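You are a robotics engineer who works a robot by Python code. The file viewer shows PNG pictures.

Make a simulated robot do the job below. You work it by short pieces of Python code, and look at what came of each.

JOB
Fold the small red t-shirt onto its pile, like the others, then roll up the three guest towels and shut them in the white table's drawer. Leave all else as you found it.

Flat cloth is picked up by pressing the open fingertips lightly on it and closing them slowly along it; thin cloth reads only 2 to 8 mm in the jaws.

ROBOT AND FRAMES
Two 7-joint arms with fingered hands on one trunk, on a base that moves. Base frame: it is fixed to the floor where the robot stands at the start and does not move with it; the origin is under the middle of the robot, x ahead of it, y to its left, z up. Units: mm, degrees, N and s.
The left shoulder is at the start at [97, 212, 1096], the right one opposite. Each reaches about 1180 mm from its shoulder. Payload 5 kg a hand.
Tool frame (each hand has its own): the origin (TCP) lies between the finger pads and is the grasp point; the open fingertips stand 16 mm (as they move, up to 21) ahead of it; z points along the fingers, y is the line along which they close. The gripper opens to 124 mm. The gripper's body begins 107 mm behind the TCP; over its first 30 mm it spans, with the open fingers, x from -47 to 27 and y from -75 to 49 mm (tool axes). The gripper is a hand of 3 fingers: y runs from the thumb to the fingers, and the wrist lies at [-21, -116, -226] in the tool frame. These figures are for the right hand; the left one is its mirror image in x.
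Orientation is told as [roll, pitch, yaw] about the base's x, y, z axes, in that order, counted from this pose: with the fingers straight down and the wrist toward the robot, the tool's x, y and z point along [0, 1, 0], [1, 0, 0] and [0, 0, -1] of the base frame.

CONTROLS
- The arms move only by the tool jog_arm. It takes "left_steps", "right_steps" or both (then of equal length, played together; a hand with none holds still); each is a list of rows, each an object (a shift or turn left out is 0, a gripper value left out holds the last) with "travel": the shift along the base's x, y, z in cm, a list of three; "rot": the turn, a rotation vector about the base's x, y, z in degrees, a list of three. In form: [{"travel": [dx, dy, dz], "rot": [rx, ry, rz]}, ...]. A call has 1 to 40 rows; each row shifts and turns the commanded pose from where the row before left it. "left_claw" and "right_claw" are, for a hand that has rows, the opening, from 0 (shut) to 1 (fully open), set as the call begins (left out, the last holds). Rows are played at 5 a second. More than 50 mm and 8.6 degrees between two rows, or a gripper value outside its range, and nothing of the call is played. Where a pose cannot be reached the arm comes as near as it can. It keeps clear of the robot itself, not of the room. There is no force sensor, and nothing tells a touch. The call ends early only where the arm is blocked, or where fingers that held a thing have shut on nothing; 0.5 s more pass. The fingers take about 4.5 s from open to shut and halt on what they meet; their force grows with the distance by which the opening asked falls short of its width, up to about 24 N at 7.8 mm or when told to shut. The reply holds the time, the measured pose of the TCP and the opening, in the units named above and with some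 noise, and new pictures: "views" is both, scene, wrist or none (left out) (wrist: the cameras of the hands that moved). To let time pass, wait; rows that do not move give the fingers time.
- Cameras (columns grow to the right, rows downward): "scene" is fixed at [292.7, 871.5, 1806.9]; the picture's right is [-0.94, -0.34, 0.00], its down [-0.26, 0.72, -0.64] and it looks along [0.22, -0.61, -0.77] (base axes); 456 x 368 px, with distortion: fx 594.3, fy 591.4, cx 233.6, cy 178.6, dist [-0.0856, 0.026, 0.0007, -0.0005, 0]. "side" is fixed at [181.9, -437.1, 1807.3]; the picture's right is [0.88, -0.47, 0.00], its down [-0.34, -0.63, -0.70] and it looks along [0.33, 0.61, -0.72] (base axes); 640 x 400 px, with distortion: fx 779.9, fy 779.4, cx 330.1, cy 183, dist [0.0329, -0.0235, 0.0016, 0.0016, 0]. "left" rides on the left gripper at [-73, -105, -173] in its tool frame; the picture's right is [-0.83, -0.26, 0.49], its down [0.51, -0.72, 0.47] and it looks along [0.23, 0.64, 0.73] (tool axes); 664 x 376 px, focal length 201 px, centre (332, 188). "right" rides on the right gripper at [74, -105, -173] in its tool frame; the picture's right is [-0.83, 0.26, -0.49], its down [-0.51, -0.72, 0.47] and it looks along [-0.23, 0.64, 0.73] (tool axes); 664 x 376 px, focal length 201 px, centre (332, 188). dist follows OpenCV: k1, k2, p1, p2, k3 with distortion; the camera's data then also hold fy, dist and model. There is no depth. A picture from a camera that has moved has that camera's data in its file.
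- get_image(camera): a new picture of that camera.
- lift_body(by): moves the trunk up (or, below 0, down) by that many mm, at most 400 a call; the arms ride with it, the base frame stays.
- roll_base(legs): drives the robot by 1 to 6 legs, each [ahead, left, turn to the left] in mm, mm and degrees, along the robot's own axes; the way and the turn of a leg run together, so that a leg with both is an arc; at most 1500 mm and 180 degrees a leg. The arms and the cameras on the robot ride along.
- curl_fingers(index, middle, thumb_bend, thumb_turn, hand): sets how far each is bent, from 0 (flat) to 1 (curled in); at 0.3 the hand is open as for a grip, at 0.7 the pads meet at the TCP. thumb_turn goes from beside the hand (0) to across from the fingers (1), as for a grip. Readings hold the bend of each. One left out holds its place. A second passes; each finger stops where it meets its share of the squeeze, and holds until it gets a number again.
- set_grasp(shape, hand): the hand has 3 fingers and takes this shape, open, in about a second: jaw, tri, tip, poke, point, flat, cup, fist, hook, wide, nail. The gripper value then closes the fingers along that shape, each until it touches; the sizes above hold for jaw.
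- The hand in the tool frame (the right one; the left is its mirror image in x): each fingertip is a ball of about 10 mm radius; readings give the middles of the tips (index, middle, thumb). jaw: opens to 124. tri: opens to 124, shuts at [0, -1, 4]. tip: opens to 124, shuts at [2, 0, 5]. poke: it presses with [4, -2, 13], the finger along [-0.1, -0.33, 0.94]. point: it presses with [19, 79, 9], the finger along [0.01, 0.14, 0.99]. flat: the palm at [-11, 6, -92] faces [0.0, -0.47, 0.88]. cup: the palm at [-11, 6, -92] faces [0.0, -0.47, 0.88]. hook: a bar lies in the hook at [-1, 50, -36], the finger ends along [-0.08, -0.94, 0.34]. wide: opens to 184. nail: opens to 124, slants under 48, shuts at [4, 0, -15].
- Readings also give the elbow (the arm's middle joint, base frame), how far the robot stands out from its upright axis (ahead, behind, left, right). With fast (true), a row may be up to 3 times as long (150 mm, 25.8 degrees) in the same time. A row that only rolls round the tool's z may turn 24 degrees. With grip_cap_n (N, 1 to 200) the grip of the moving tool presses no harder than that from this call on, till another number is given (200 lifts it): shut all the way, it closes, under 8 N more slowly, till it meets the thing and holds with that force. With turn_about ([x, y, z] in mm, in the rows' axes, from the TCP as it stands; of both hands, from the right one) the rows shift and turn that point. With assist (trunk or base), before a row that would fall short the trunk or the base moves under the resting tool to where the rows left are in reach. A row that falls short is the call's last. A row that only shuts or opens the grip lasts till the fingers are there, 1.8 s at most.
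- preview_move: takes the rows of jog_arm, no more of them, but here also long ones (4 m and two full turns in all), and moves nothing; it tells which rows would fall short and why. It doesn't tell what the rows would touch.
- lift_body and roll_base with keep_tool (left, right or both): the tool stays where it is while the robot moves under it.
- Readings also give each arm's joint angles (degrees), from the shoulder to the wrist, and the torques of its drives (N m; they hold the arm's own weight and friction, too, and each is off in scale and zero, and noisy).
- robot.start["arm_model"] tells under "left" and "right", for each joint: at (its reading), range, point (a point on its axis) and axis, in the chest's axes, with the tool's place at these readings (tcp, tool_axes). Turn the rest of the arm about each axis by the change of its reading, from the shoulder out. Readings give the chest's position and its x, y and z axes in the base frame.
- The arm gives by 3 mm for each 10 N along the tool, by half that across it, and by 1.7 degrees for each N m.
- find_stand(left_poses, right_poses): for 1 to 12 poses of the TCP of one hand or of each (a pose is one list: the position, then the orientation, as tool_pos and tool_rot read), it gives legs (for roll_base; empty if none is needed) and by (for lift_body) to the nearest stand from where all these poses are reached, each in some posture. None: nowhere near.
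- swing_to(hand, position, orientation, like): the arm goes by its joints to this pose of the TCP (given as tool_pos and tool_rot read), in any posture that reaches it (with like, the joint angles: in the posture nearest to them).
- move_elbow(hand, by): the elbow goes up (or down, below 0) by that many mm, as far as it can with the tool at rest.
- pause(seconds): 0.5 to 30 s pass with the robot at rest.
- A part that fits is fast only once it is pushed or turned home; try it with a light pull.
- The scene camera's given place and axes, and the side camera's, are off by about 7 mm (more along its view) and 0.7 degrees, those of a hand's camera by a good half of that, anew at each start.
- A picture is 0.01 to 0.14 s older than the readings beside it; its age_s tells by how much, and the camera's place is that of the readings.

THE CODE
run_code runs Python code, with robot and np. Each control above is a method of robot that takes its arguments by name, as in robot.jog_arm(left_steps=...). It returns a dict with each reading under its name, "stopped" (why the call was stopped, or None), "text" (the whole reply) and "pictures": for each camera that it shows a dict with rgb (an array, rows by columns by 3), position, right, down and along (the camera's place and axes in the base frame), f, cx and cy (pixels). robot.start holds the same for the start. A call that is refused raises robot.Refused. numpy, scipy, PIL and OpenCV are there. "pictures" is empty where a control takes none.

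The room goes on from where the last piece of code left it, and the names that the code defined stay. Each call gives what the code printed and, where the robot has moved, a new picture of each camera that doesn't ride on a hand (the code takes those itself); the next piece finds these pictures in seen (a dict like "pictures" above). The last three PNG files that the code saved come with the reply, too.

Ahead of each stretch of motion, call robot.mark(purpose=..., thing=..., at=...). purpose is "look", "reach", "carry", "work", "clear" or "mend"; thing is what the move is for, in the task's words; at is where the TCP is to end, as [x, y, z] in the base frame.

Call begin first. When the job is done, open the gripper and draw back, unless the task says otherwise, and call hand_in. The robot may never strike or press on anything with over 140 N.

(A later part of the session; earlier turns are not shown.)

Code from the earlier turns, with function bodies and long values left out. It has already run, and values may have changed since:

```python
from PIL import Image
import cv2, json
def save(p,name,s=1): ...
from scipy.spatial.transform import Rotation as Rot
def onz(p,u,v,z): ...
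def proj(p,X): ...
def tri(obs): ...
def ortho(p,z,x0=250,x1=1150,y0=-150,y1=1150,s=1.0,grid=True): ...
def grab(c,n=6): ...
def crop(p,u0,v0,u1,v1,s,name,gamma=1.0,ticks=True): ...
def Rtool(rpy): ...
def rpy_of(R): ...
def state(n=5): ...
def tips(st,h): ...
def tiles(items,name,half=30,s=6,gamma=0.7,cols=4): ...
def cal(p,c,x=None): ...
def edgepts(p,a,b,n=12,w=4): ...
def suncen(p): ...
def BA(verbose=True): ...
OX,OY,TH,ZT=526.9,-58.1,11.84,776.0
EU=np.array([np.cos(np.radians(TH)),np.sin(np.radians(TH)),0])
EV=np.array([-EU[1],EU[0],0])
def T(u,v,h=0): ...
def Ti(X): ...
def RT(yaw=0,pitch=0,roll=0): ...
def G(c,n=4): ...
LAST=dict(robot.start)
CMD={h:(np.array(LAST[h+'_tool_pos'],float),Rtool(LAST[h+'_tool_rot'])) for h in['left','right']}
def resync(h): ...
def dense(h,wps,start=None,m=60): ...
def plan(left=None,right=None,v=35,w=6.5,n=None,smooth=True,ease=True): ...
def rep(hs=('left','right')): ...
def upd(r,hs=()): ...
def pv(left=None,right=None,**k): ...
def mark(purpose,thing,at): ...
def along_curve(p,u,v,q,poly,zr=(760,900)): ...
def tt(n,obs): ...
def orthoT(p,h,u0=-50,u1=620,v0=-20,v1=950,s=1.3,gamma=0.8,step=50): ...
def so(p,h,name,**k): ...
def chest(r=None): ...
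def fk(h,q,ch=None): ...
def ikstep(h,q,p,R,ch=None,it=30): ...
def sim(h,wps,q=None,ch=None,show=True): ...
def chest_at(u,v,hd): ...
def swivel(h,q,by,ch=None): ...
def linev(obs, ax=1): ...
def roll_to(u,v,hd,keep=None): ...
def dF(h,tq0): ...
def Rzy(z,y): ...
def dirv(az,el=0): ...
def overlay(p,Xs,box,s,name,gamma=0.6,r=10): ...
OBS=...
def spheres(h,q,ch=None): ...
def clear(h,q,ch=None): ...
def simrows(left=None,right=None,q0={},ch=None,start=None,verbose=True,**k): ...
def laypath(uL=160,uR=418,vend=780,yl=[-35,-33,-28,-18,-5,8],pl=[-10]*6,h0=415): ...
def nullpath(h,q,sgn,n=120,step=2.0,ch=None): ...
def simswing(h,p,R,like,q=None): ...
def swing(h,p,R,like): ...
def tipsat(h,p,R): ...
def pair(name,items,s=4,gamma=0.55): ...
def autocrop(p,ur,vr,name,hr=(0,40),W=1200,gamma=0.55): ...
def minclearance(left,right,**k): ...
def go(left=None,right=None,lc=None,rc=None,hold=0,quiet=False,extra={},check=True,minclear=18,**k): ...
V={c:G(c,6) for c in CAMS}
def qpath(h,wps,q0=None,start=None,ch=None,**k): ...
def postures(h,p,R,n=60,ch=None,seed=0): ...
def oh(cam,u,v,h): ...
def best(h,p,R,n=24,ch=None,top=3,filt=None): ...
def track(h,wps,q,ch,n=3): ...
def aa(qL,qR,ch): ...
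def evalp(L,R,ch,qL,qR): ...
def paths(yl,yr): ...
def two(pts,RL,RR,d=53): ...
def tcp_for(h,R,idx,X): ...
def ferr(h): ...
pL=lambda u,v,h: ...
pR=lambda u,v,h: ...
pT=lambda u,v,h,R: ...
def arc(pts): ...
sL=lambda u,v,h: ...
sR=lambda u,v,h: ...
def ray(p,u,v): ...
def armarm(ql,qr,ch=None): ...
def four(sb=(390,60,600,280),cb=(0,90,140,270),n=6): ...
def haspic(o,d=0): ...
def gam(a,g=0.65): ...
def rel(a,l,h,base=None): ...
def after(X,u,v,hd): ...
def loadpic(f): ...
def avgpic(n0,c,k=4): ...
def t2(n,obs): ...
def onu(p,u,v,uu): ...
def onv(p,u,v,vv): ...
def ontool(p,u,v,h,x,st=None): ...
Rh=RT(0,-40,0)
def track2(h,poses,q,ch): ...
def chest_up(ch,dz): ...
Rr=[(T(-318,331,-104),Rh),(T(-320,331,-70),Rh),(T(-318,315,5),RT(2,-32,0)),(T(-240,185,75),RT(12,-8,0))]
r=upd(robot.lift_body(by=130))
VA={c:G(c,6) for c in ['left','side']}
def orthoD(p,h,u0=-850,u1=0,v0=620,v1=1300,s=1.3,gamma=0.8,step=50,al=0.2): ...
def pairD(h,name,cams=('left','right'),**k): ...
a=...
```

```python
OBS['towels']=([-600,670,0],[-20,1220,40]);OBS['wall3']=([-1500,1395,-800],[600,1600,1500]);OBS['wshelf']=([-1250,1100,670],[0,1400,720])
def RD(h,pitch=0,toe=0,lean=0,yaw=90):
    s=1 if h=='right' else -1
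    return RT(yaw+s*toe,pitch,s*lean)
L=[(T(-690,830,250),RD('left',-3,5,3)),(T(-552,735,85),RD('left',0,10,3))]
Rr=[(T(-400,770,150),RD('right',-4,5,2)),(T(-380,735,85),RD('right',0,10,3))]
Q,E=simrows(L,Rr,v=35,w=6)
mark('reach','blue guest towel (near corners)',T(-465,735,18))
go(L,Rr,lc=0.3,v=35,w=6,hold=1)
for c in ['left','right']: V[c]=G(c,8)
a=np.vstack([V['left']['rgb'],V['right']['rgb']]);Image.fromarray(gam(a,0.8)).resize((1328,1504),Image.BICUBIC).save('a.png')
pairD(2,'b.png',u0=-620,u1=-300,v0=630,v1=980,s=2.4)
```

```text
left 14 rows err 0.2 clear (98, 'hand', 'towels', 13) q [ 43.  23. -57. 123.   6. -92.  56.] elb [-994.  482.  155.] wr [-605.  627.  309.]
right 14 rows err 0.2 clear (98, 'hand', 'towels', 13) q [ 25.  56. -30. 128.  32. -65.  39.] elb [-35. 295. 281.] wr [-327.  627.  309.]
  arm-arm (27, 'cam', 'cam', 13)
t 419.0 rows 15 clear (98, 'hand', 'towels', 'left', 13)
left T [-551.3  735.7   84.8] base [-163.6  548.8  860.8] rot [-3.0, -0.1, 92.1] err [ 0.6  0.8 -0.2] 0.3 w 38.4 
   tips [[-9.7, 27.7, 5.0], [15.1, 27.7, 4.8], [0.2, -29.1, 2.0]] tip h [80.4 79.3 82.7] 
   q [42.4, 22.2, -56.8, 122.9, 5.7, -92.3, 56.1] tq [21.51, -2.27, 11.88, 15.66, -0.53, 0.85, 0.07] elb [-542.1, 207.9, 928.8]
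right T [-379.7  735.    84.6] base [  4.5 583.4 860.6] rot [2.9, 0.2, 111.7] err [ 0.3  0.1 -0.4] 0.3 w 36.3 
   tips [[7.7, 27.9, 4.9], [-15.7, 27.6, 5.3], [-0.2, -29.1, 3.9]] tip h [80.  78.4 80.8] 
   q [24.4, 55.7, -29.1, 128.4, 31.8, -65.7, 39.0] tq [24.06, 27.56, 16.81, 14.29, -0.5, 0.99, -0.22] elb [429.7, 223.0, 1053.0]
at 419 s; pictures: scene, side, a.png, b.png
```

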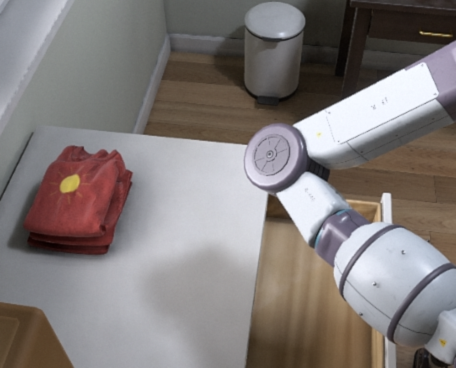

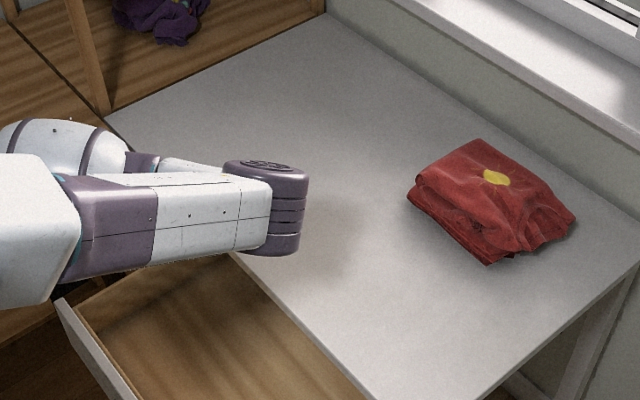

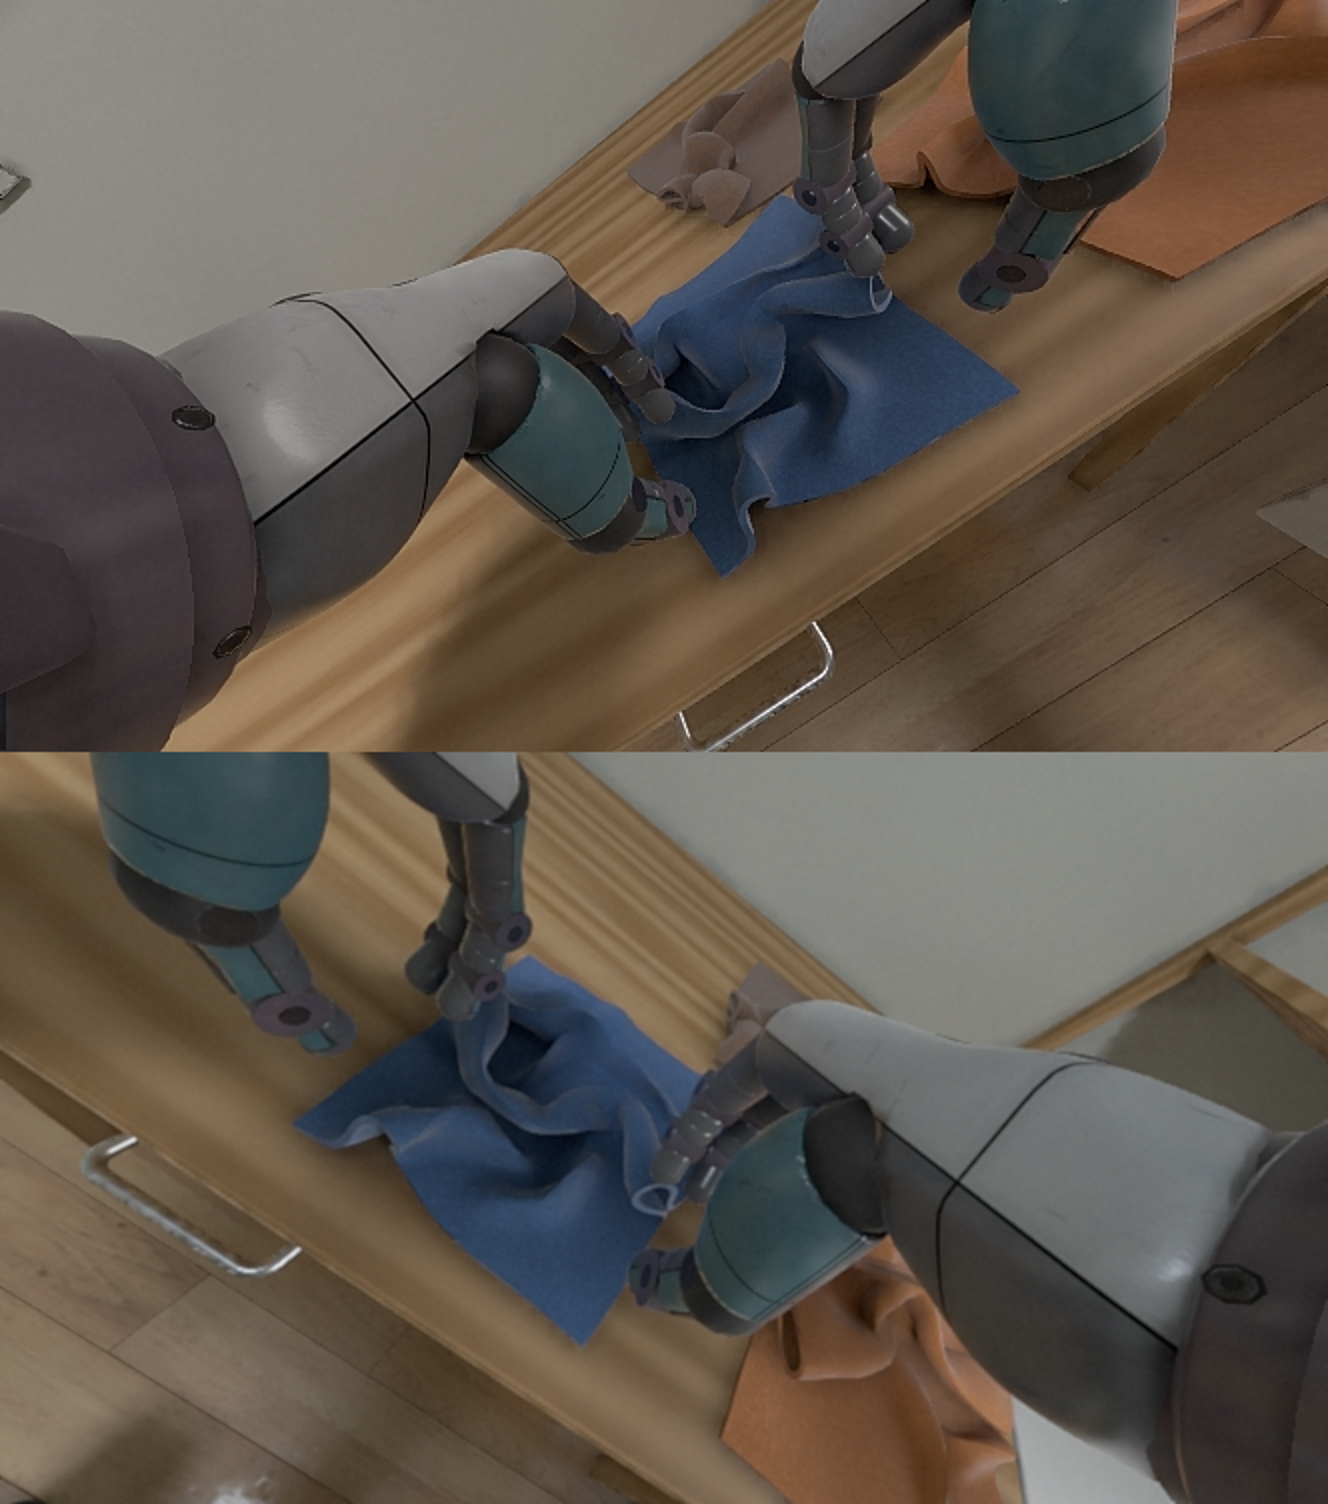

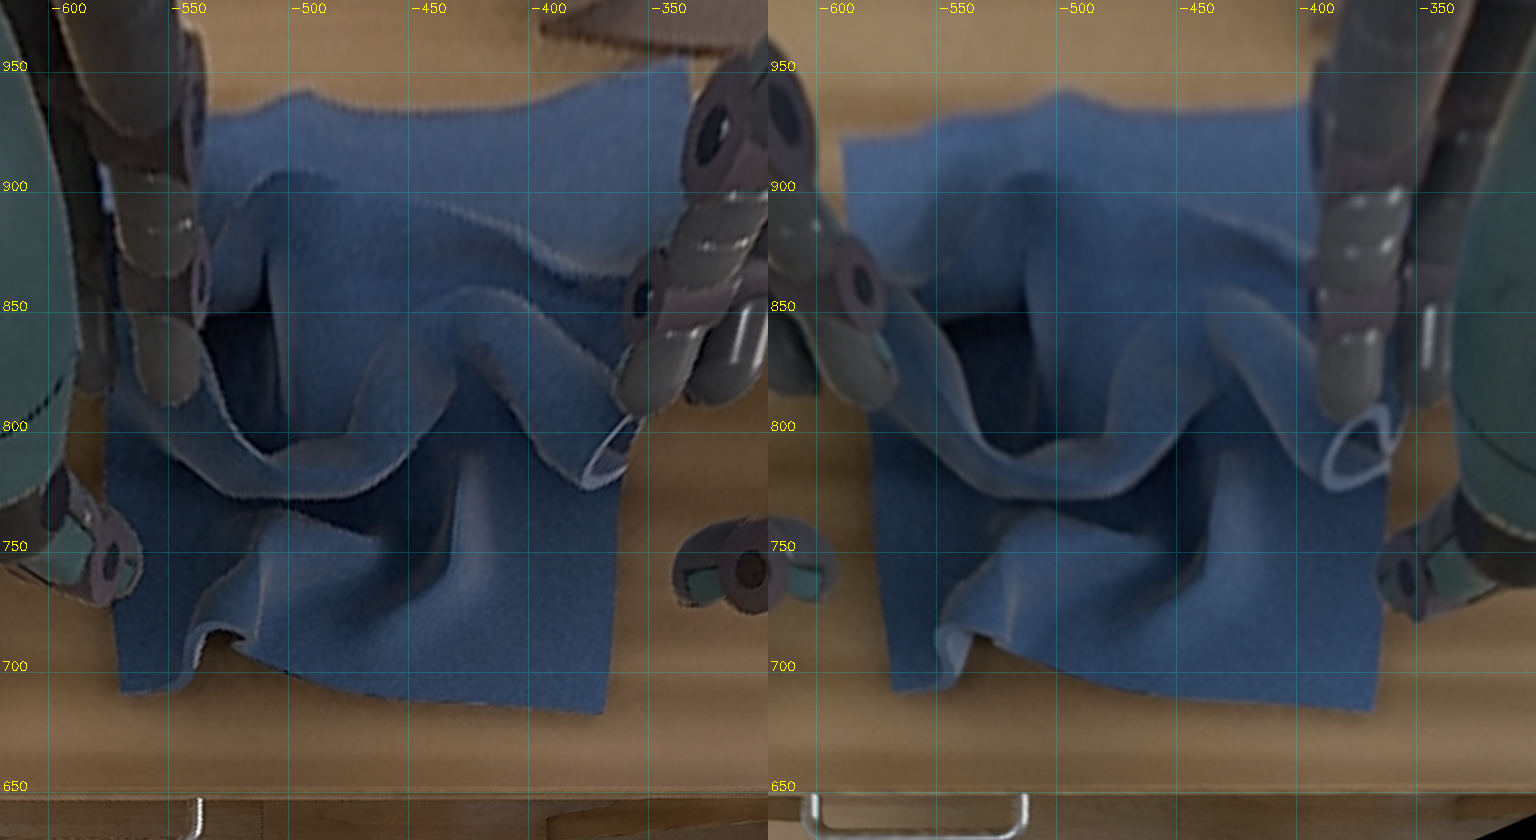

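```python
RL=RD('left',-2.5,5,2.5);RR=RD('right',-1,10,2.5)
L=[(T(-554,736,45),RL),(T(-554,736,16),RL)];Rr=[(T(-388,728,45),RR),(T(-388,728,16),RR)]
simrows(L,Rr,v=16)
go(L,Rr,v=16,hold=1,minclear=10)
def two(hh=2,box=None,n=6,s=2.4,g=0.7):
    for c in ['left','right']: V[c]=G(c,n)
    a=np.vstack([V['left']['rgb'][60:376,230:664],V['right']['rgb'][60:376,0:434]])
    Image.fromarray(gam(a,g)).resize((int(434*2.5),int(632*2.5)),Image.BICUBIC).save('a.png')
    if box: pairD(hh,'b.png',u0=box[0],u1=box[1],v0=box[2],v1=box[3],s=s,gamma=g)
two()
```

```text
left 6 rows err 0.1 clear (30, 'hand', 'towels', 5) q [ 38.  23. -60. 118.  -3. -86.  62.] elb [-995.  447.  138.] wr [-596.  614.  235.]
right 6 rows err 0.1 clear (29, 'hand', 'towels', 5) q [ 20.  53. -32. 124.  24. -59.  39.] elb [-55. 274. 251.] wr [-336.  616.  238.]
  arm-arm (10, 'cam', 'cam', 3)
t 421.0 rows 7 clear (29, 'hand', 'towels', 'right', 5)
left T [-553.3  735.5   21.2] base [-165.5  548.2  797.2] rot [-2.6, -2.3, 96.7] err [ 0.8 -0.4  5.2] 0.3 w 36.6 
   tips [[-8.2, 27.0, 4.0], [15.1, 27.7, 4.8], [-0.7, -28.2, 2.8]] tip h [18.7 16.8 17.3] 
   q [38.4, 22.3, -59.5, 117.8, -2.7, -86.6, 61.2] tq [15.38, 0.62, 6.61, 7.89, 0.24, -0.36, -0.07] elb [-537.1, 177.9, 915.1]
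right T [-387.9  728.3   22.1] base [ -2.2 575.1 798.1] rot [2.3, -1.1, 111.8] err [0.  0.3 6.1] 0.2 w 37.8 
   tips [[9.1, 27.7, 4.6], [-16.4, 28.8, 4.6], [0.1, -29.0, 3.1]] tip h [18.4 17.4 18.5] 
   q [20.5, 52.8, -31.9, 124.3, 24.2, -59.7, 39.3] tq [11.8, 27.12, 7.84, 7.94, -0.03, -0.76, -0.48] elb [418.1, 201.9, 1029.0]
at 421 s; pictures: scene, side, a.png
```

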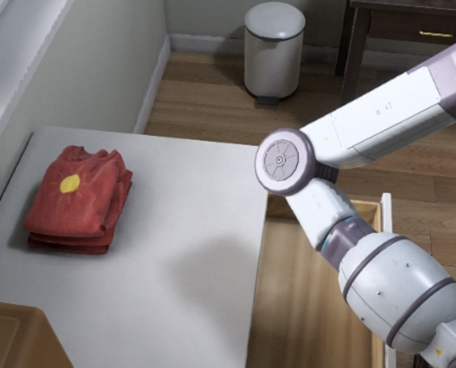

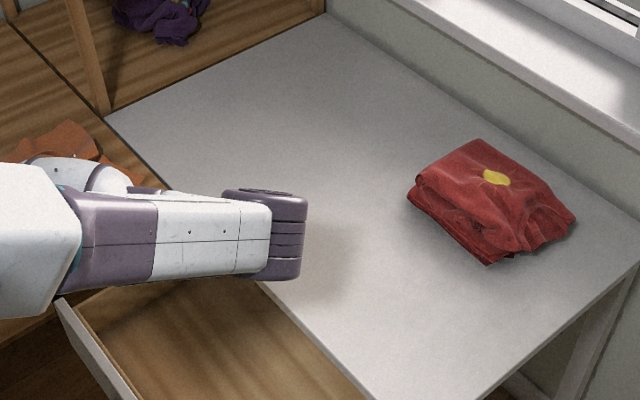

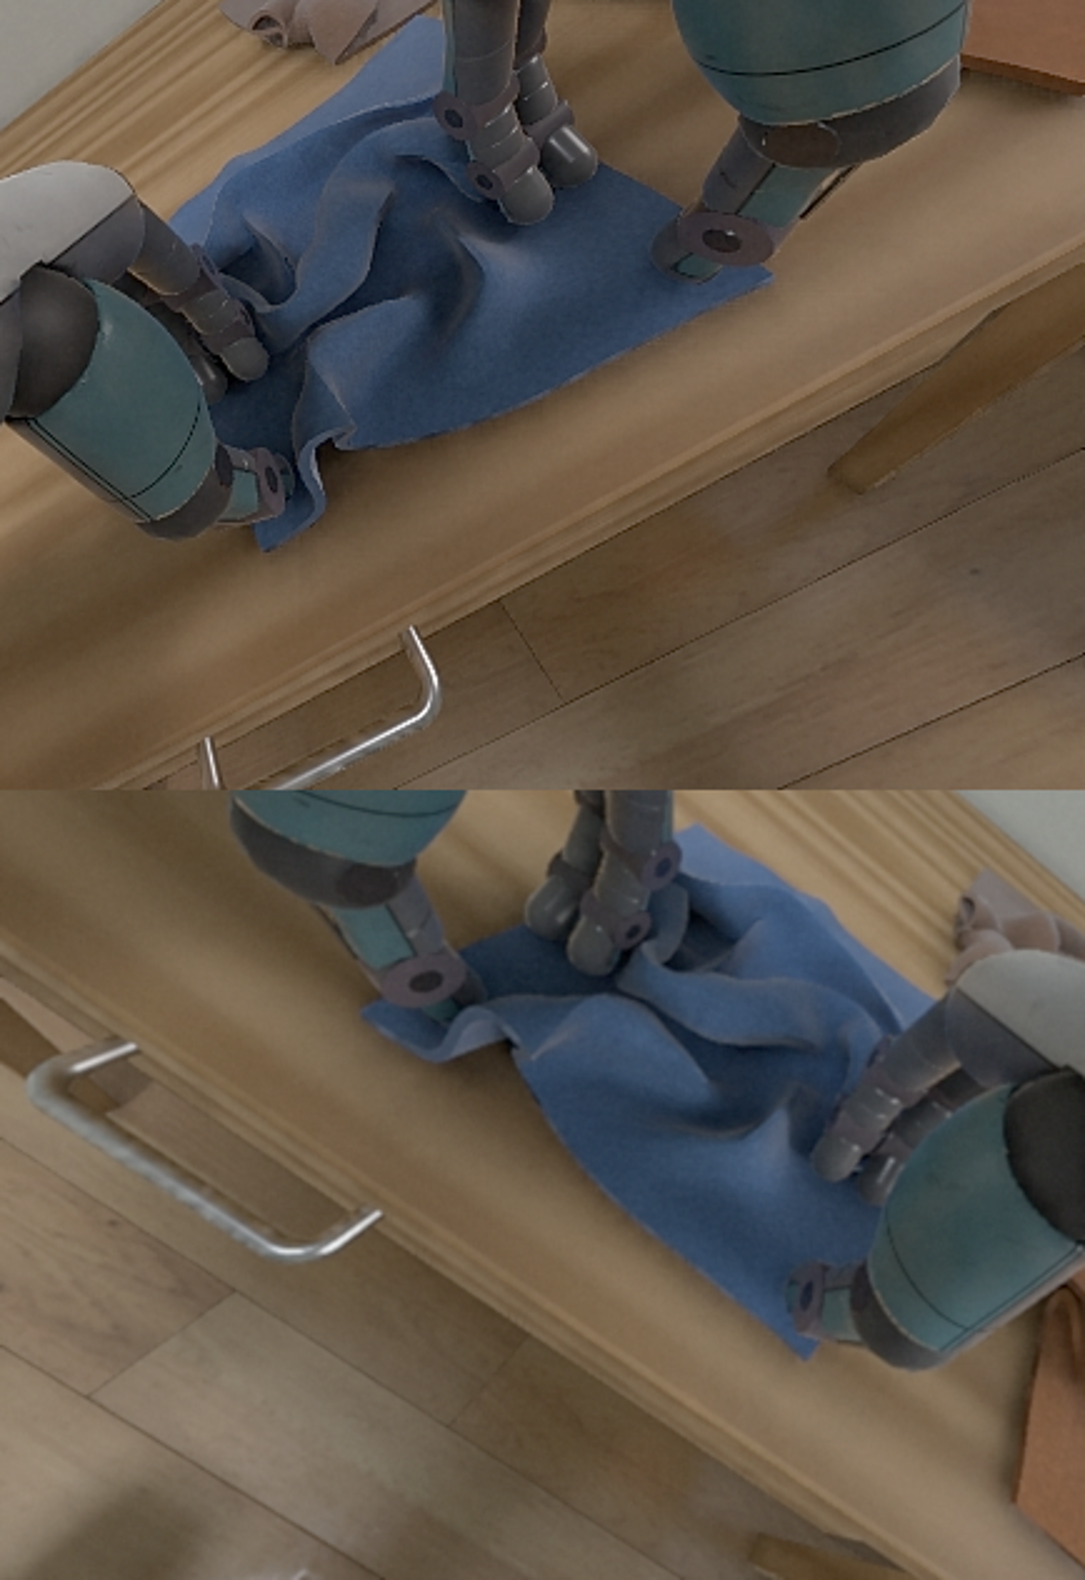

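```python
go([(T(-554,736,19),RL)],[(T(-388,728,20),RR)],n=1,quiet=True,minclear=10)
r=upd(robot.jog_arm(left_steps=[{'travel':[0,0,0]}]*7,right_steps=[{'travel':[0,0,0]}]*7,left_claw=0.0,right_claw=0.0));print(r['stopped']);rep()
mark('work','blue guest towel (spread it flat)',T(-470,745,110))
L=[(T(-558,738,50),RL),(T(-572,745,110),RD('left',-5,3,0))];Rr=[(T(-386,732,50),RR),(T(-378,745,110),RD('right',-5,3,0))]
simrows(L,Rr,v=14)
go(L,Rr,v=14,hold=1,minclear=10)
two()
```

```text
None
left T [-553.1  736.2   22. ] base [-165.5  548.9  798. ] rot [-2.5, -2.5, 96.7] err [0.8 0.3 3. ] 0.1 w 0.0 
   tips [[-4.1, 5.8, 4.7], [16.3, 1.8, 4.6], [1.1, -12.1, 4.0]] tip h [17.7 16.8 17.4] 
   q [38.4, 22.3, -59.5, 118.0, -3.0, -86.7, 61.2] tq [17.71, -0.04, 9.24, 12.46, -0.39, 0.06, -0.06] elb [-537.1, 178.1, 914.1]
right T [-388.3  728.    23.3] base [ -2.5 574.7 799.3] rot [2.5, -1.1, 111.7] err [-0.3 -0.1  3.3] 0.2 w 0.0 
   tips [[5.1, 6.0, 5.0], [-15.7, 3.4, 3.6], [-2.6, -12.8, 2.6]] tip h [18.6 19.1 20.3] 
   q [20.4, 52.9, -31.7, 124.6, 24.2, -59.7, 39.5] tq [17.21, 27.81, 13.41, 10.91, -0.65, 0.01, -0.54] elb [418.9, 201.0, 1029.0]
left 9 rows err 0.2 clear (38, 'hand', 'towels', 0) q [ 43.  22. -57. 125.  -2. -98.  59.] elb [-988.  482.  153.] wr [-600.  611.  324.]
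right 9 rows err 0.2 clear (38, 'hand', 'towels', 0) q [ 23.  53. -28. 132.  21. -71.  46.] elb [-49. 292. 261.] wr [-349.  611.  325.]
  arm-arm (3, 'cam', 'cam', 8)
t 427.7 rows 10 clear (38, 'hand', 'towels', 'left', 0)
left T [-571.   745.8  109.7] base [-185.   554.7  885.7] rot [0.0, -4.7, 98.9] err [ 0.8  1.  -0.3] 0.3 w 0.0 
   tips [[-4.1, 5.8, 4.7], [16.3, 1.8, 4.6], [1.1, -12.1, 4.0]] tip h [105.5 105.3 104.7] 
   q [43.1, 21.8, -57.6, 125.1, -1.9, -98.3, 59.5] tq [21.34, -2.15, 12.05, 14.83, -0.73, 0.8, 0.13] elb [-538.9, 214.1, 931.2]
right T [-377.8  745.8  110.1] base [  4.1 594.3 886.1] rot [-0.2, -4.9, 104.8] err [0.  0.8 0.1] 0.2 w 0.0 
   tips [[5.1, 6.0, 5.0], [-15.7, 3.4, 3.6], [-2.6, -12.8, 2.6]] tip h [105.6 106.9 106.4] 
   q [23.3, 53.0, -27.6, 131.9, 21.0, -71.2, 45.7] tq [23.28, 27.19, 16.88, 14.82, -0.89, 0.83, -0.21] elb [418.0, 218.1, 1035.0]
at 428 s; pictures: scene, side, a.png
```

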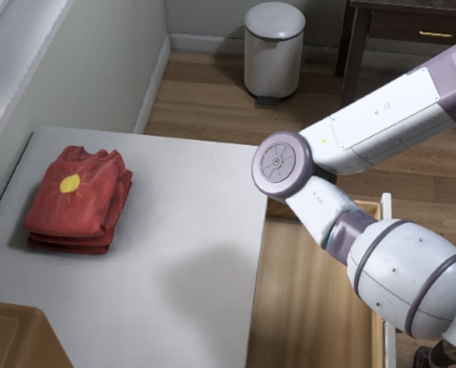

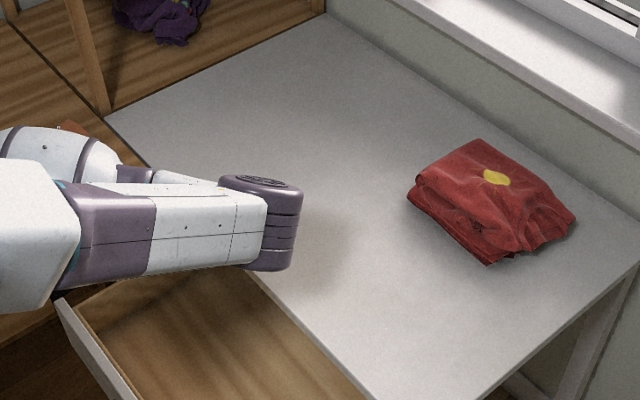

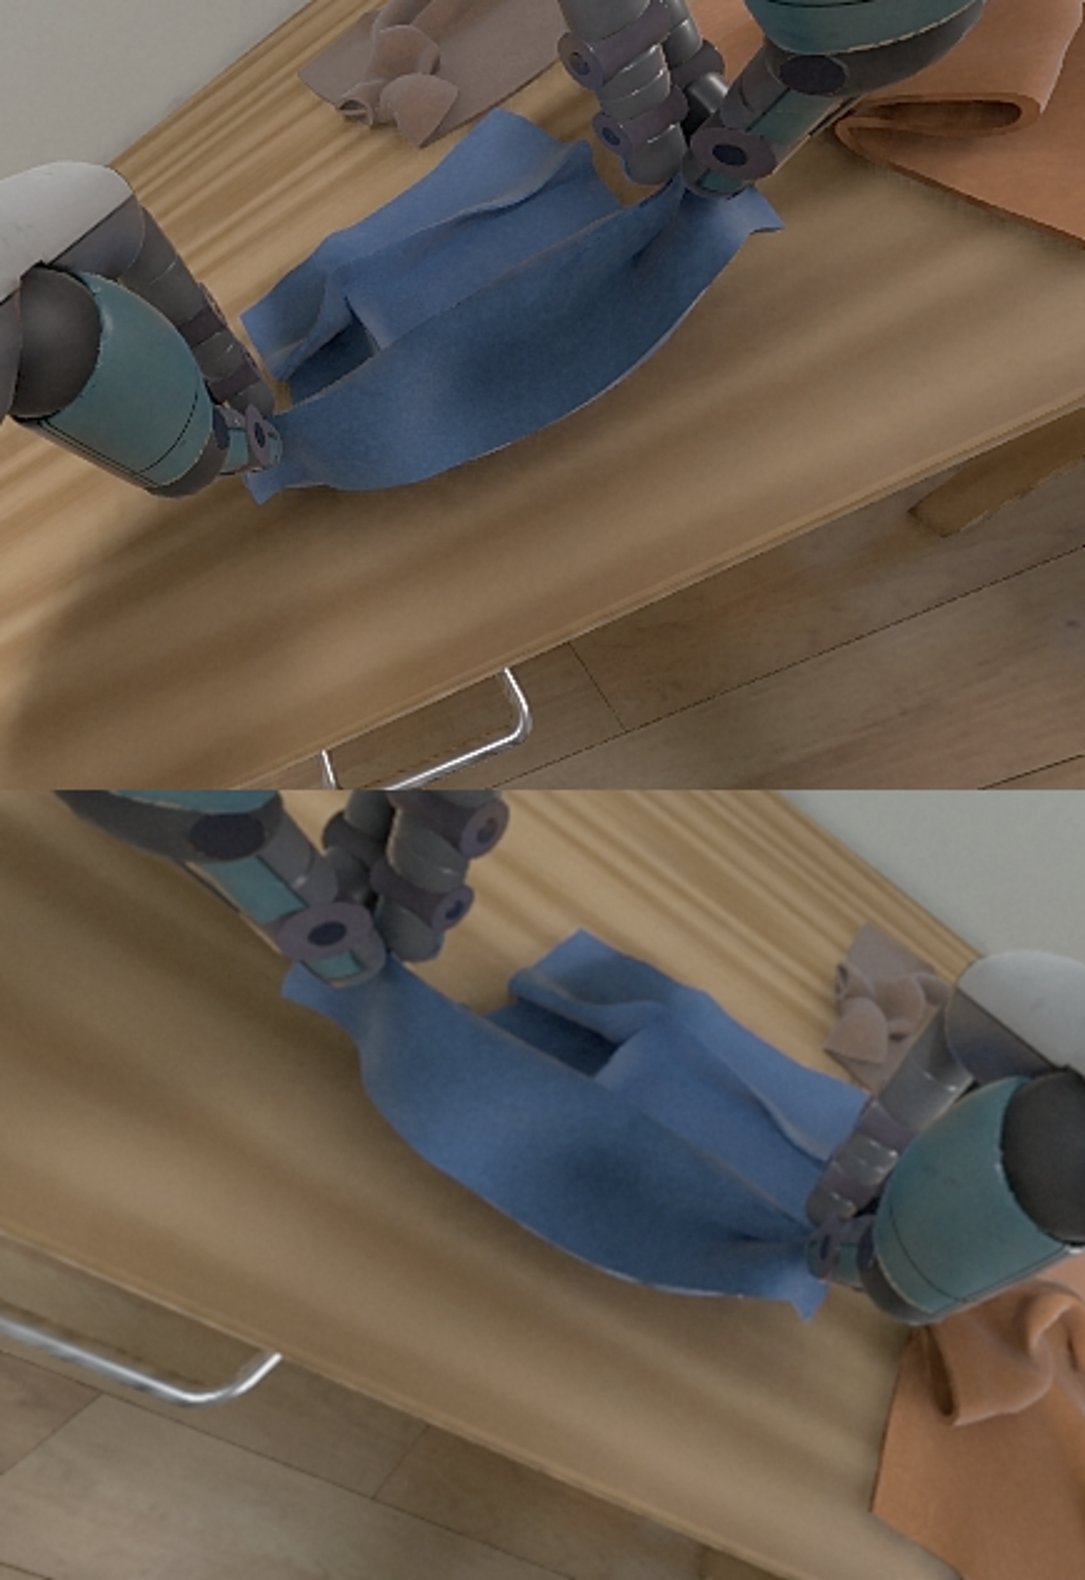

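```python
def minaa(left,right,**k):
    o,e=plan(left,right,**k);Q={}
    N=len(list(o.values())[0])
    for h in ['left','right']:
        q=np.array(LAST[h+'_joint angles'],float);p,R=CMD[h];Q[h]=[]
        for i in range(N):
            if h in e:
                row=o[h+'_steps'][i];p=p+np.array(row['travel'])*10;R=Rot.from_rotvec(row['rot'],degrees=True).as_matrix()@R
                q,er=ikstep(h,q,p,R)
            Q[h].append(q)
    return min(armarm(a,b) for a,b in zip(Q['left'],Q['right']))
def go2(L,Rr,aa=2,**k):
    m=minaa(L,Rr,**{a:b for a,b in k.items() if a in('v','w','n','ease','smooth')})
    if m[0]<aa: print('arm-arm',m);raise RuntimeError('arm-arm')
    return go(L,Rr,**k)
def both(uc,half,wps,toe=0,lean=0,yaw=90):
    e=Rot.from_euler('z',yaw-90,degrees=True).apply([1,0,0]);L=[];Rr=[]
    for w in wps:
        v,h,p=w[:3];d=w[3] if len(w)>3 else {}
        u=d.get('uc',uc);hf=d.get('half',half);t=d.get('toe',toe);l=d.get('lean',lean)
        L.append((T(u-hf*e[0],v-hf*e[1],h),RD('left',p,t,l,yaw)));Rr.append((T(u+hf*e[0],v+hf*e[1],h+d.get('dh',0)),RD('right',p,t,l,yaw)))
    return L,Rr
for v,p in [(790,0),(820,-5),(850,-10),(870,-20)]:
    L,Rr=both(-640,111,[((745+v)/2,250,-8,dict(uc=-540,half=106)),(v,405,p)])
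    print(v,p);simrows(L,Rr)
    o,e=plan(L,Rr);print('   ',robot.preview_move(**o)['text'].split('\n')[0][:200])
```

```text
790 0
left 12 rows err 6.0 clear (137, 'hand', 'towels', 0) q [  74.   40.  -40.  134.   48. -115.   63.] elb [-1126.   606.   372.] wr [-772.  674.  630.]
right 12 rows err 0.7 clear (137, 'hand', 'towels', 0) q [  76.   34.  -43.  131.   46. -115.   61.] elb [-161.  597.  366.] wr [-508.  674.  631.]
  arm-arm (4, 'cam', 'cam', 0)
    every row is in reach
820 -5
left 12 rows err 2.2 clear (137, 'hand', 'towels', 0) q [  68.   36.  -35.  133.   37. -115.   55.] elb [-1096.   603.   329.] wr [-772.  685.  619.]
right 12 rows err 0.6 clear (137, 'hand', 'towels', 0) q [  70.   29.  -37.  130.   35. -115.   52.] elb [-194.  592.  320.] wr [-508.  685.  620.]
  arm-arm (4, 'cam', 'cam', 0)
    every row is in reach
850 -10
left 12 rows err 0.2 clear (137, 'hand', 'towels', 0) q [  63.   30.  -29.  131.   27. -113.   46.] elb [-1060.   596.   286.] wr [-772.  697.  607.]
right 12 rows err 0.0 clear (137, 'hand', 'towels', 0) q [  67.   27.  -35.  129.   27. -111.   47.] elb [-211.  586.  297.] wr [-508.  697.  607.]
  arm-arm (4, 'cam', 'cam', 0)
    every row is in reach
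870 -20
left 13 rows err 0.2 clear (136, 'hand', 'towels', 0) q [  61.   34.  -32.  134.   19. -104.   47.] elb [-1083.   576.   281.] wr [-772.  684.  577.]
right 13 rows err 0.2 clear (136, 'hand', 'towels', 0) q [  64.   29.  -37.  131.   18. -103.   46.] elb [-200.  566.  281.] wr [-508.  684.  577.]
  arm-arm (4, 'cam', 'cam', 0)
    every row is in reach
at 428 s; pictures: scene, side
```

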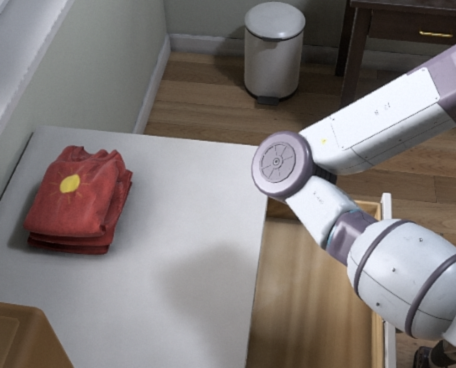

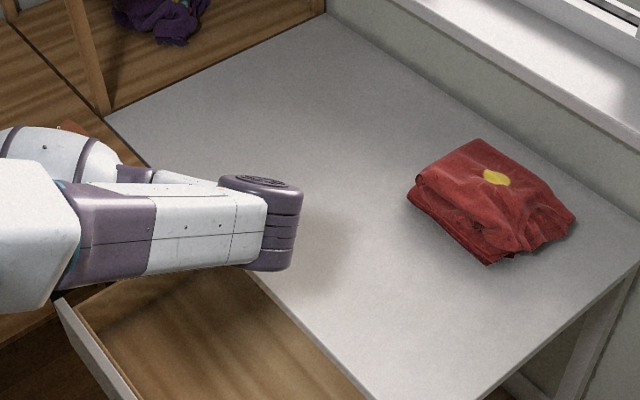

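```python
L,Rr=both(-640,110,[(772,255,-5,dict(uc=-530,half=106,toe=2)),(805,405,-3)])
mark('work','blue guest towel (spread it flat)',T(-640,805,405))
go2(L,Rr,v=28,hold=2)
def full(n=6,g=0.7,name='a.png'):
    for c in ['left','right']: V[c]=G(c,n)
    a=np.vstack([V['left']['rgb'],V['right']['rgb']]);Image.fromarray(gam(a,g)).resize((1328,1504),Image.BICUBIC).save(name)
full()
```

```text
t 431.3 rows 17 clear (135, 'hand', 'towels', 'left', 0)
left T [-748.4  805.6  405.2] base [-370.9  576.8 1181.2] rot [0.0, -3.0, 101.7] err [1.4 0.9 0.2] 0.1 w 0.0 
   tips [[-4.1, 5.8, 4.7], [16.3, 1.8, 4.6], [1.1, -12.1, 4.0]] tip h [400.8 400.7 400.6] 
   q [76.8, 42.8, -44.5, 133.6, 46.5, -110.4, 64.3] tq [28.26, 5.88, 19.28, -0.67, -0.86, 0.03, -0.03] elb [-713.1, 299.8, 1166.7]
right T [-530.5  804.7  405.4] base [-157.4  620.6 1181.4] rot [0.2, -2.8, 102.0] err [-0.4 -0.4  0.4] 0.3 w 0.0 
   tips [[5.1, 6.0, 5.0], [-15.0, 2.9, 2.7], [-2.6, -12.8, 2.6]] tip h [400.7 402.8 402.2] 
   q [81.2, 38.6, -50.4, 131.0, 47.1, -108.0, 64.9] tq [47.15, 10.17, 19.65, 2.91, -1.12, 0.28, -0.49] elb [275.1, 496.1, 1181.1]
at 434 s; pictures: scene, side, a.png
```

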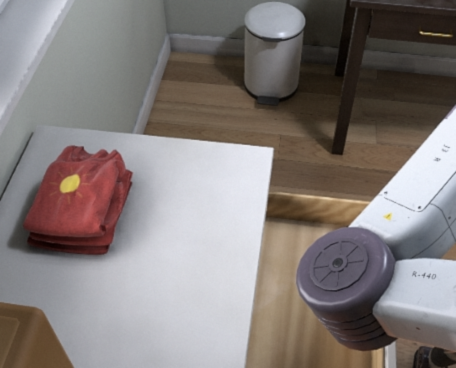

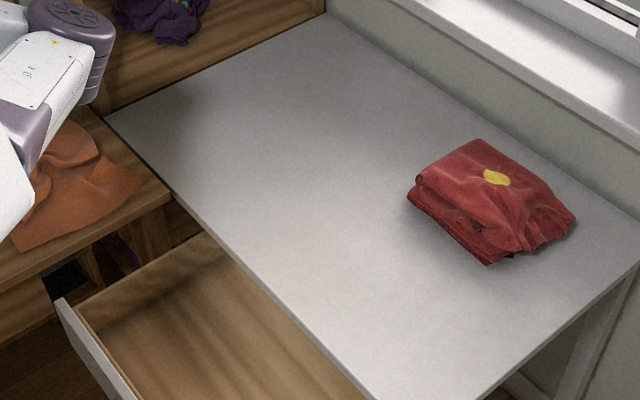

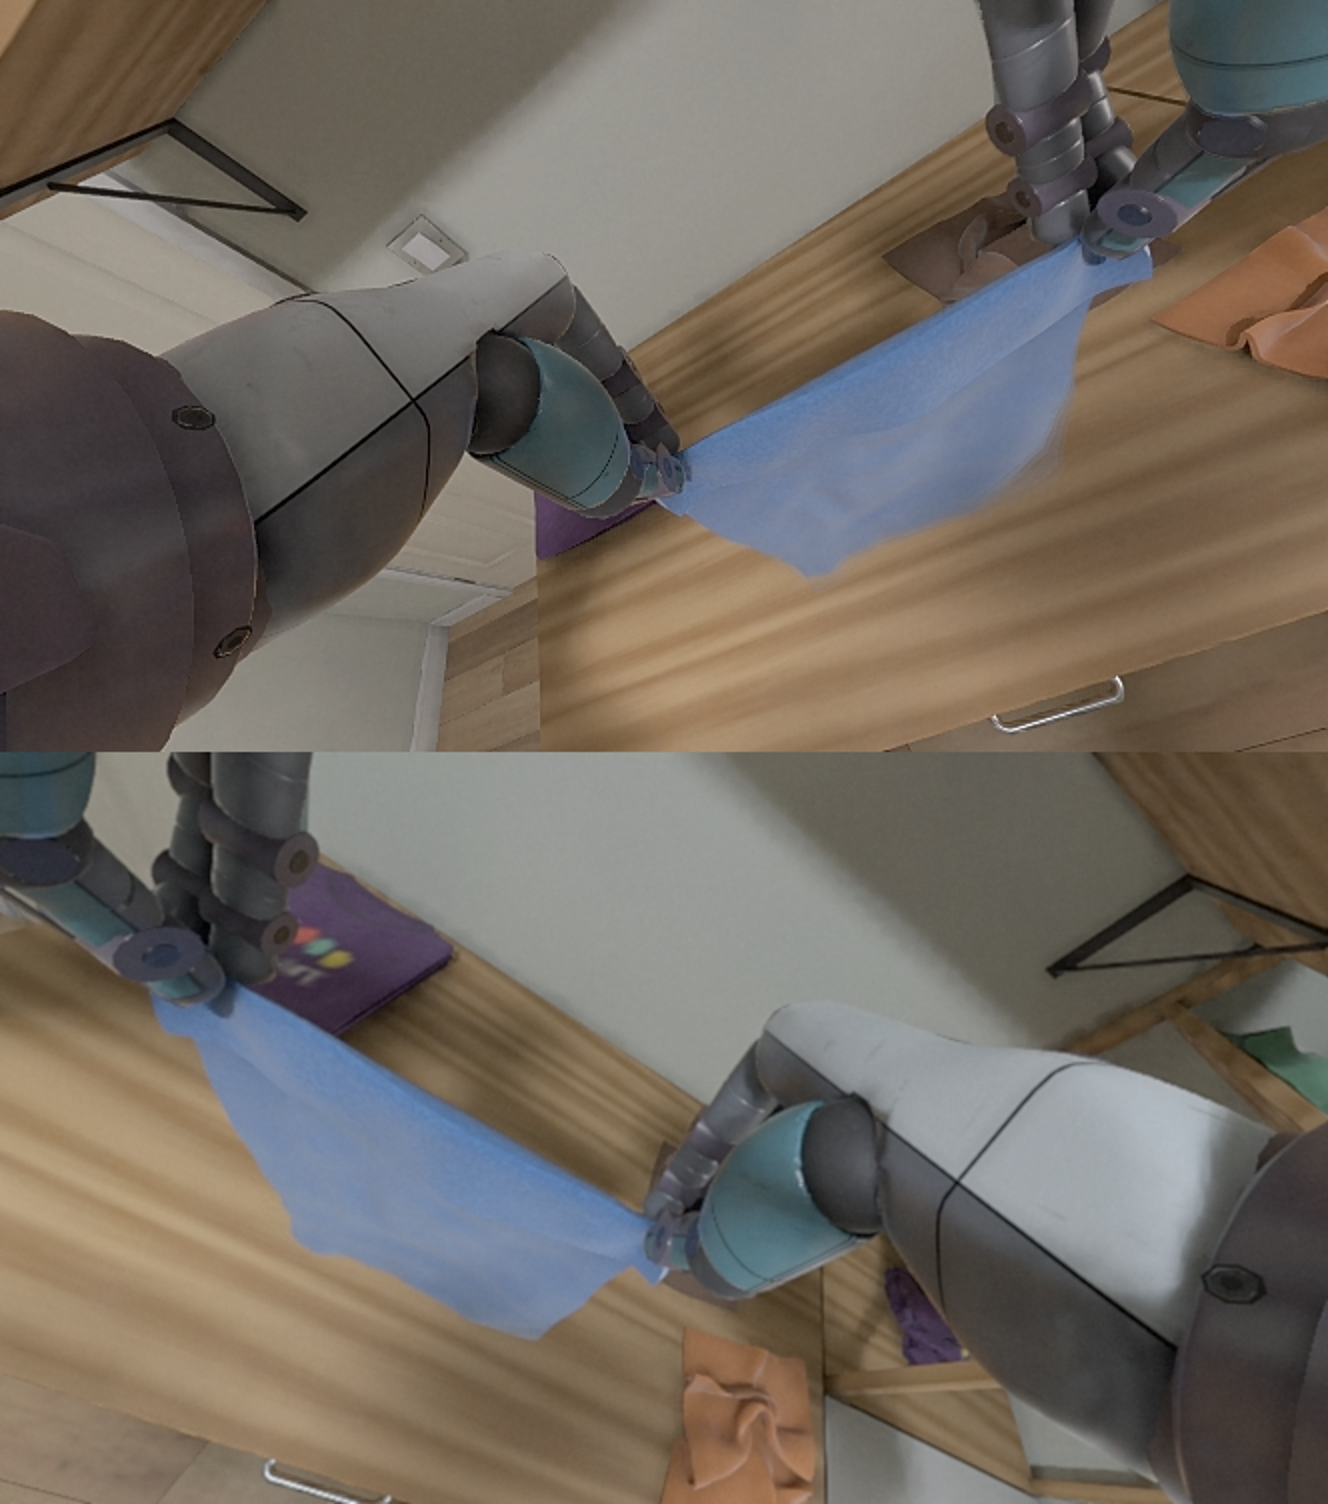

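```python
for c in ['left','right']: V[c]=G(c,3)
crop(V['left'],320,100,600,310,4,'a.png',0.9)
crop(V['right'],60,100,340,310,4,'b.png',0.9)
```

```text
at 434 s; pictures: a.png, b.png
```

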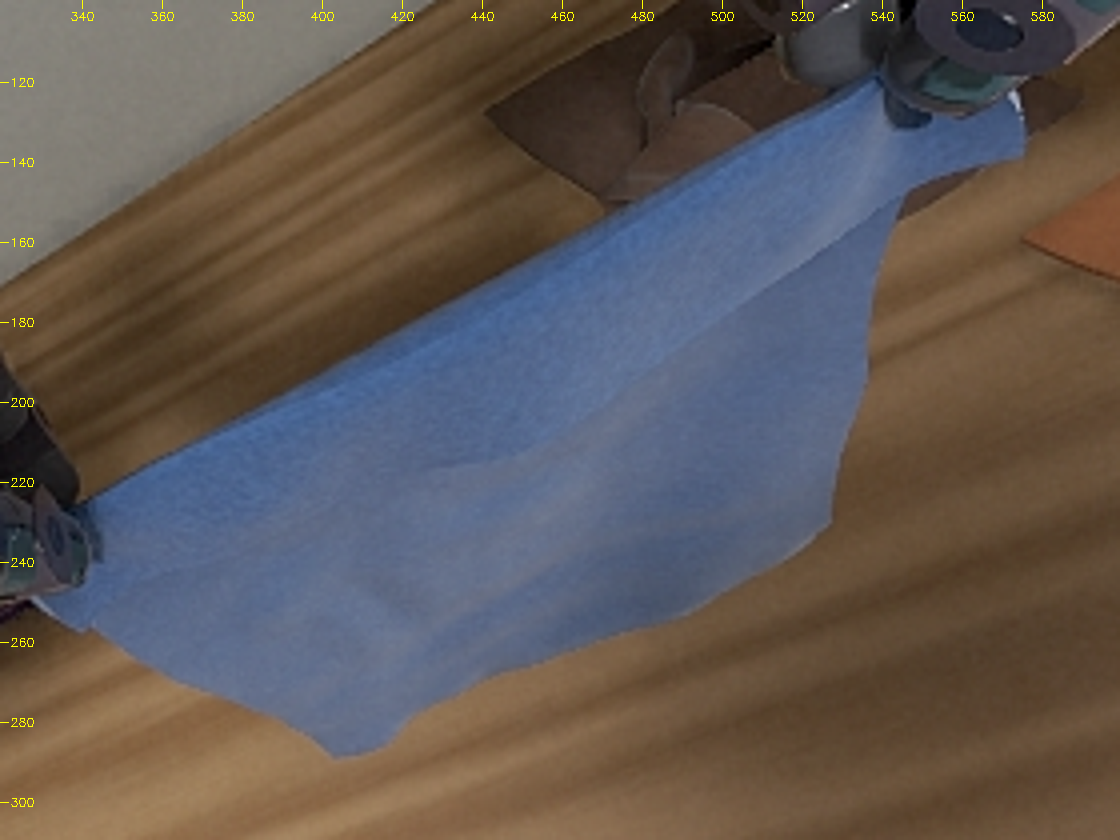

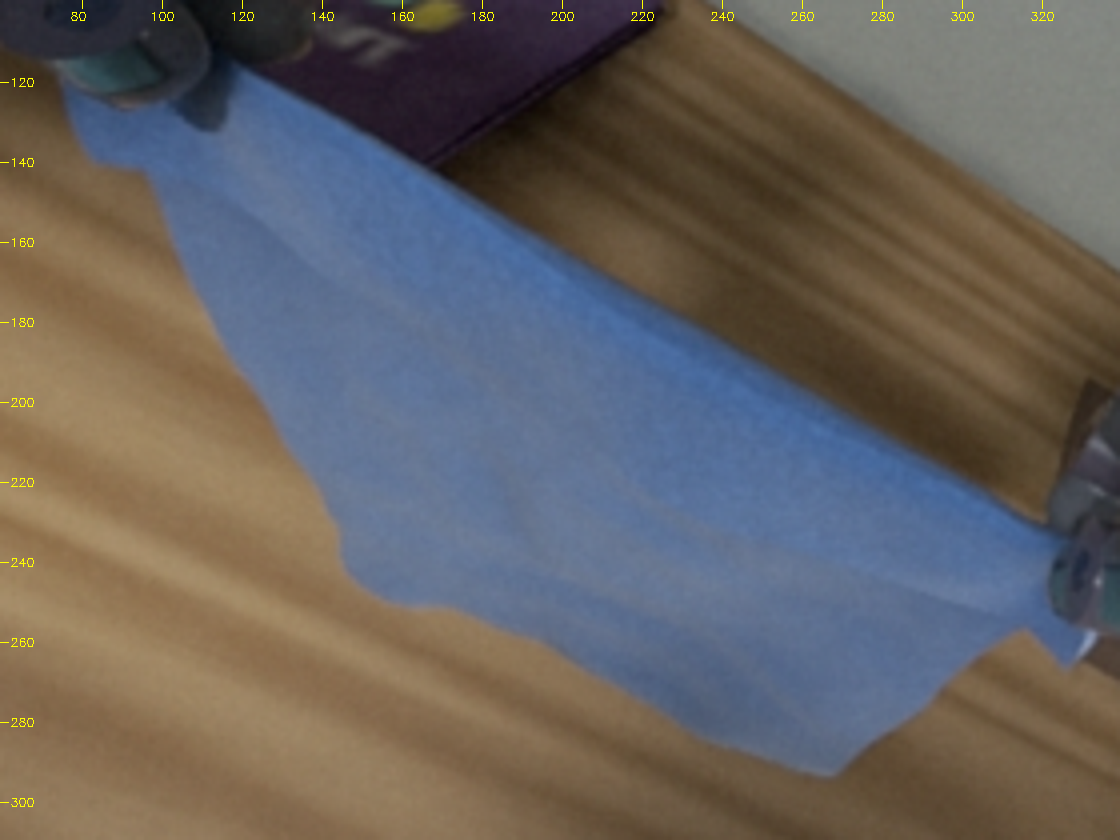

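```python
tt('bottom left',[('left',403,288.5),('right',146,242)])
tt('bottom right',[('left',527,229.5),('right',268,293)])
tt('flap left corner',[('left',340,257),('right',83,140)])
tt('flap right corner',[('left',575.5,138.5),('right',326,266)])
for vv in (790,795,800): print(vv,onv(V['left'],450,212,vv).round(0),onv(V['right'],225,229,vv).round(0))
print('crest',onv(V['left'],440,171,808).round(0))
for h in (0,15,30): print(h,Ti(onz(V['left'],403,288.5,ZT+h)).round(0),Ti(onz(V['right'],268,293,ZT+h)).round(0))
```

```text
bottom left [-763.  805.   45.] [-384.8  573.5  820.8] [0.2, 0.2]
bottom right [-511.  793.  125.] [-136.1  613.2  900.9] [0.5, 0.5]
flap left corner [-768.  797.  349.] [-387.9  564.4 1124.6] [0.1, 0.1]
flap right corner [-507.  793.  352.] [-131.7  614.2 1127.5] [0.4, 0.4]
790 [-631.  790.  338.] [-625.  790.  326.]
795 [-629.  795.  326.] [-627.  795.  313.]
800 [-627.  800.  315.] [-628.  800.  300.]
crest [-624.  808.  391.]
0 [-770.  815.    0.] [-486.  819.    0.]
15 [-768.  812.   15.] [-489.  816.   15.]
30 [-765.  808.   30.] [-492.  813.   30.]
at 434 s; pictures: none, as the robot has not moved
```

```python
L,Rr=both(-640,109.5,[(815,375,-3),(960,228,-8),(1105,80,-12)])
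simrows(L,Rr,v=28)
mark('work','blue guest towel (lay it out)',T(-640,1105,80))
go2(L,Rr,v=28,hold=1)
full(4)
pairD(4,'b.png',u0=-820,u1=-460,v0=760,v1=1200,s=2)
```

```text
left 18 rows err 0.2 clear (137, 'hand', 'desk', 17) q [ 65.  31. -58.  82.  17. -58.  54.] elb [-1050.   601.   284.] wr [-771.  945.  276.]
right 18 rows err 0.2 clear (97, 'hand', 'towels', 17) q [ 69.  25. -64.  78.  18. -56.  54.] elb [-233.  599.  296.] wr [-509.  945.  277.]
  arm-arm (14, 'cam', 'cam', 2)
t 438.4 rows 19 clear (97, 'hand', 'towels', 'right', 17)
left T [-749.2 1104.7   79.9] base [-433.   869.4  855.9] rot [0.3, -11.8, 101.7] err [ 0.4 -0.2 -0.1] 0.4 w 0.0 
   tips [[-4.1, 5.8, 4.7], [16.3, 1.8, 4.6], [1.1, -12.1, 4.0]] tip h [76.5 75.8 73.5] 
   q [65.9, 30.7, -58.8, 81.8, 17.2, -57.9, 54.0] tq [35.76, 5.16, 20.84, 9.73, -0.89, 0.7, 0.08] elb [-625.9, 317.0, 1064.2]
right T [-530.8 1104.4   79.4] base [-219.2  913.9  855.4] rot [0.3, -11.8, 101.8] err [-0.2 -0.6 -0.6] 0.4 w 0.0 
   tips [[5.1, 6.0, 5.0], [-15.0, 2.9, 2.7], [-2.6, -12.8, 2.6]] tip h [75.8 77.3 74.2] 
   q [69.9, 25.7, -64.4, 78.2, 18.6, -56.0, 54.6] tq [60.77, 8.17, 21.09, 11.49, -1.14, 0.65, -0.38] elb [177.1, 482.0, 1074.0]
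at 438 s; pictures: scene, side, a.png, b.png
```

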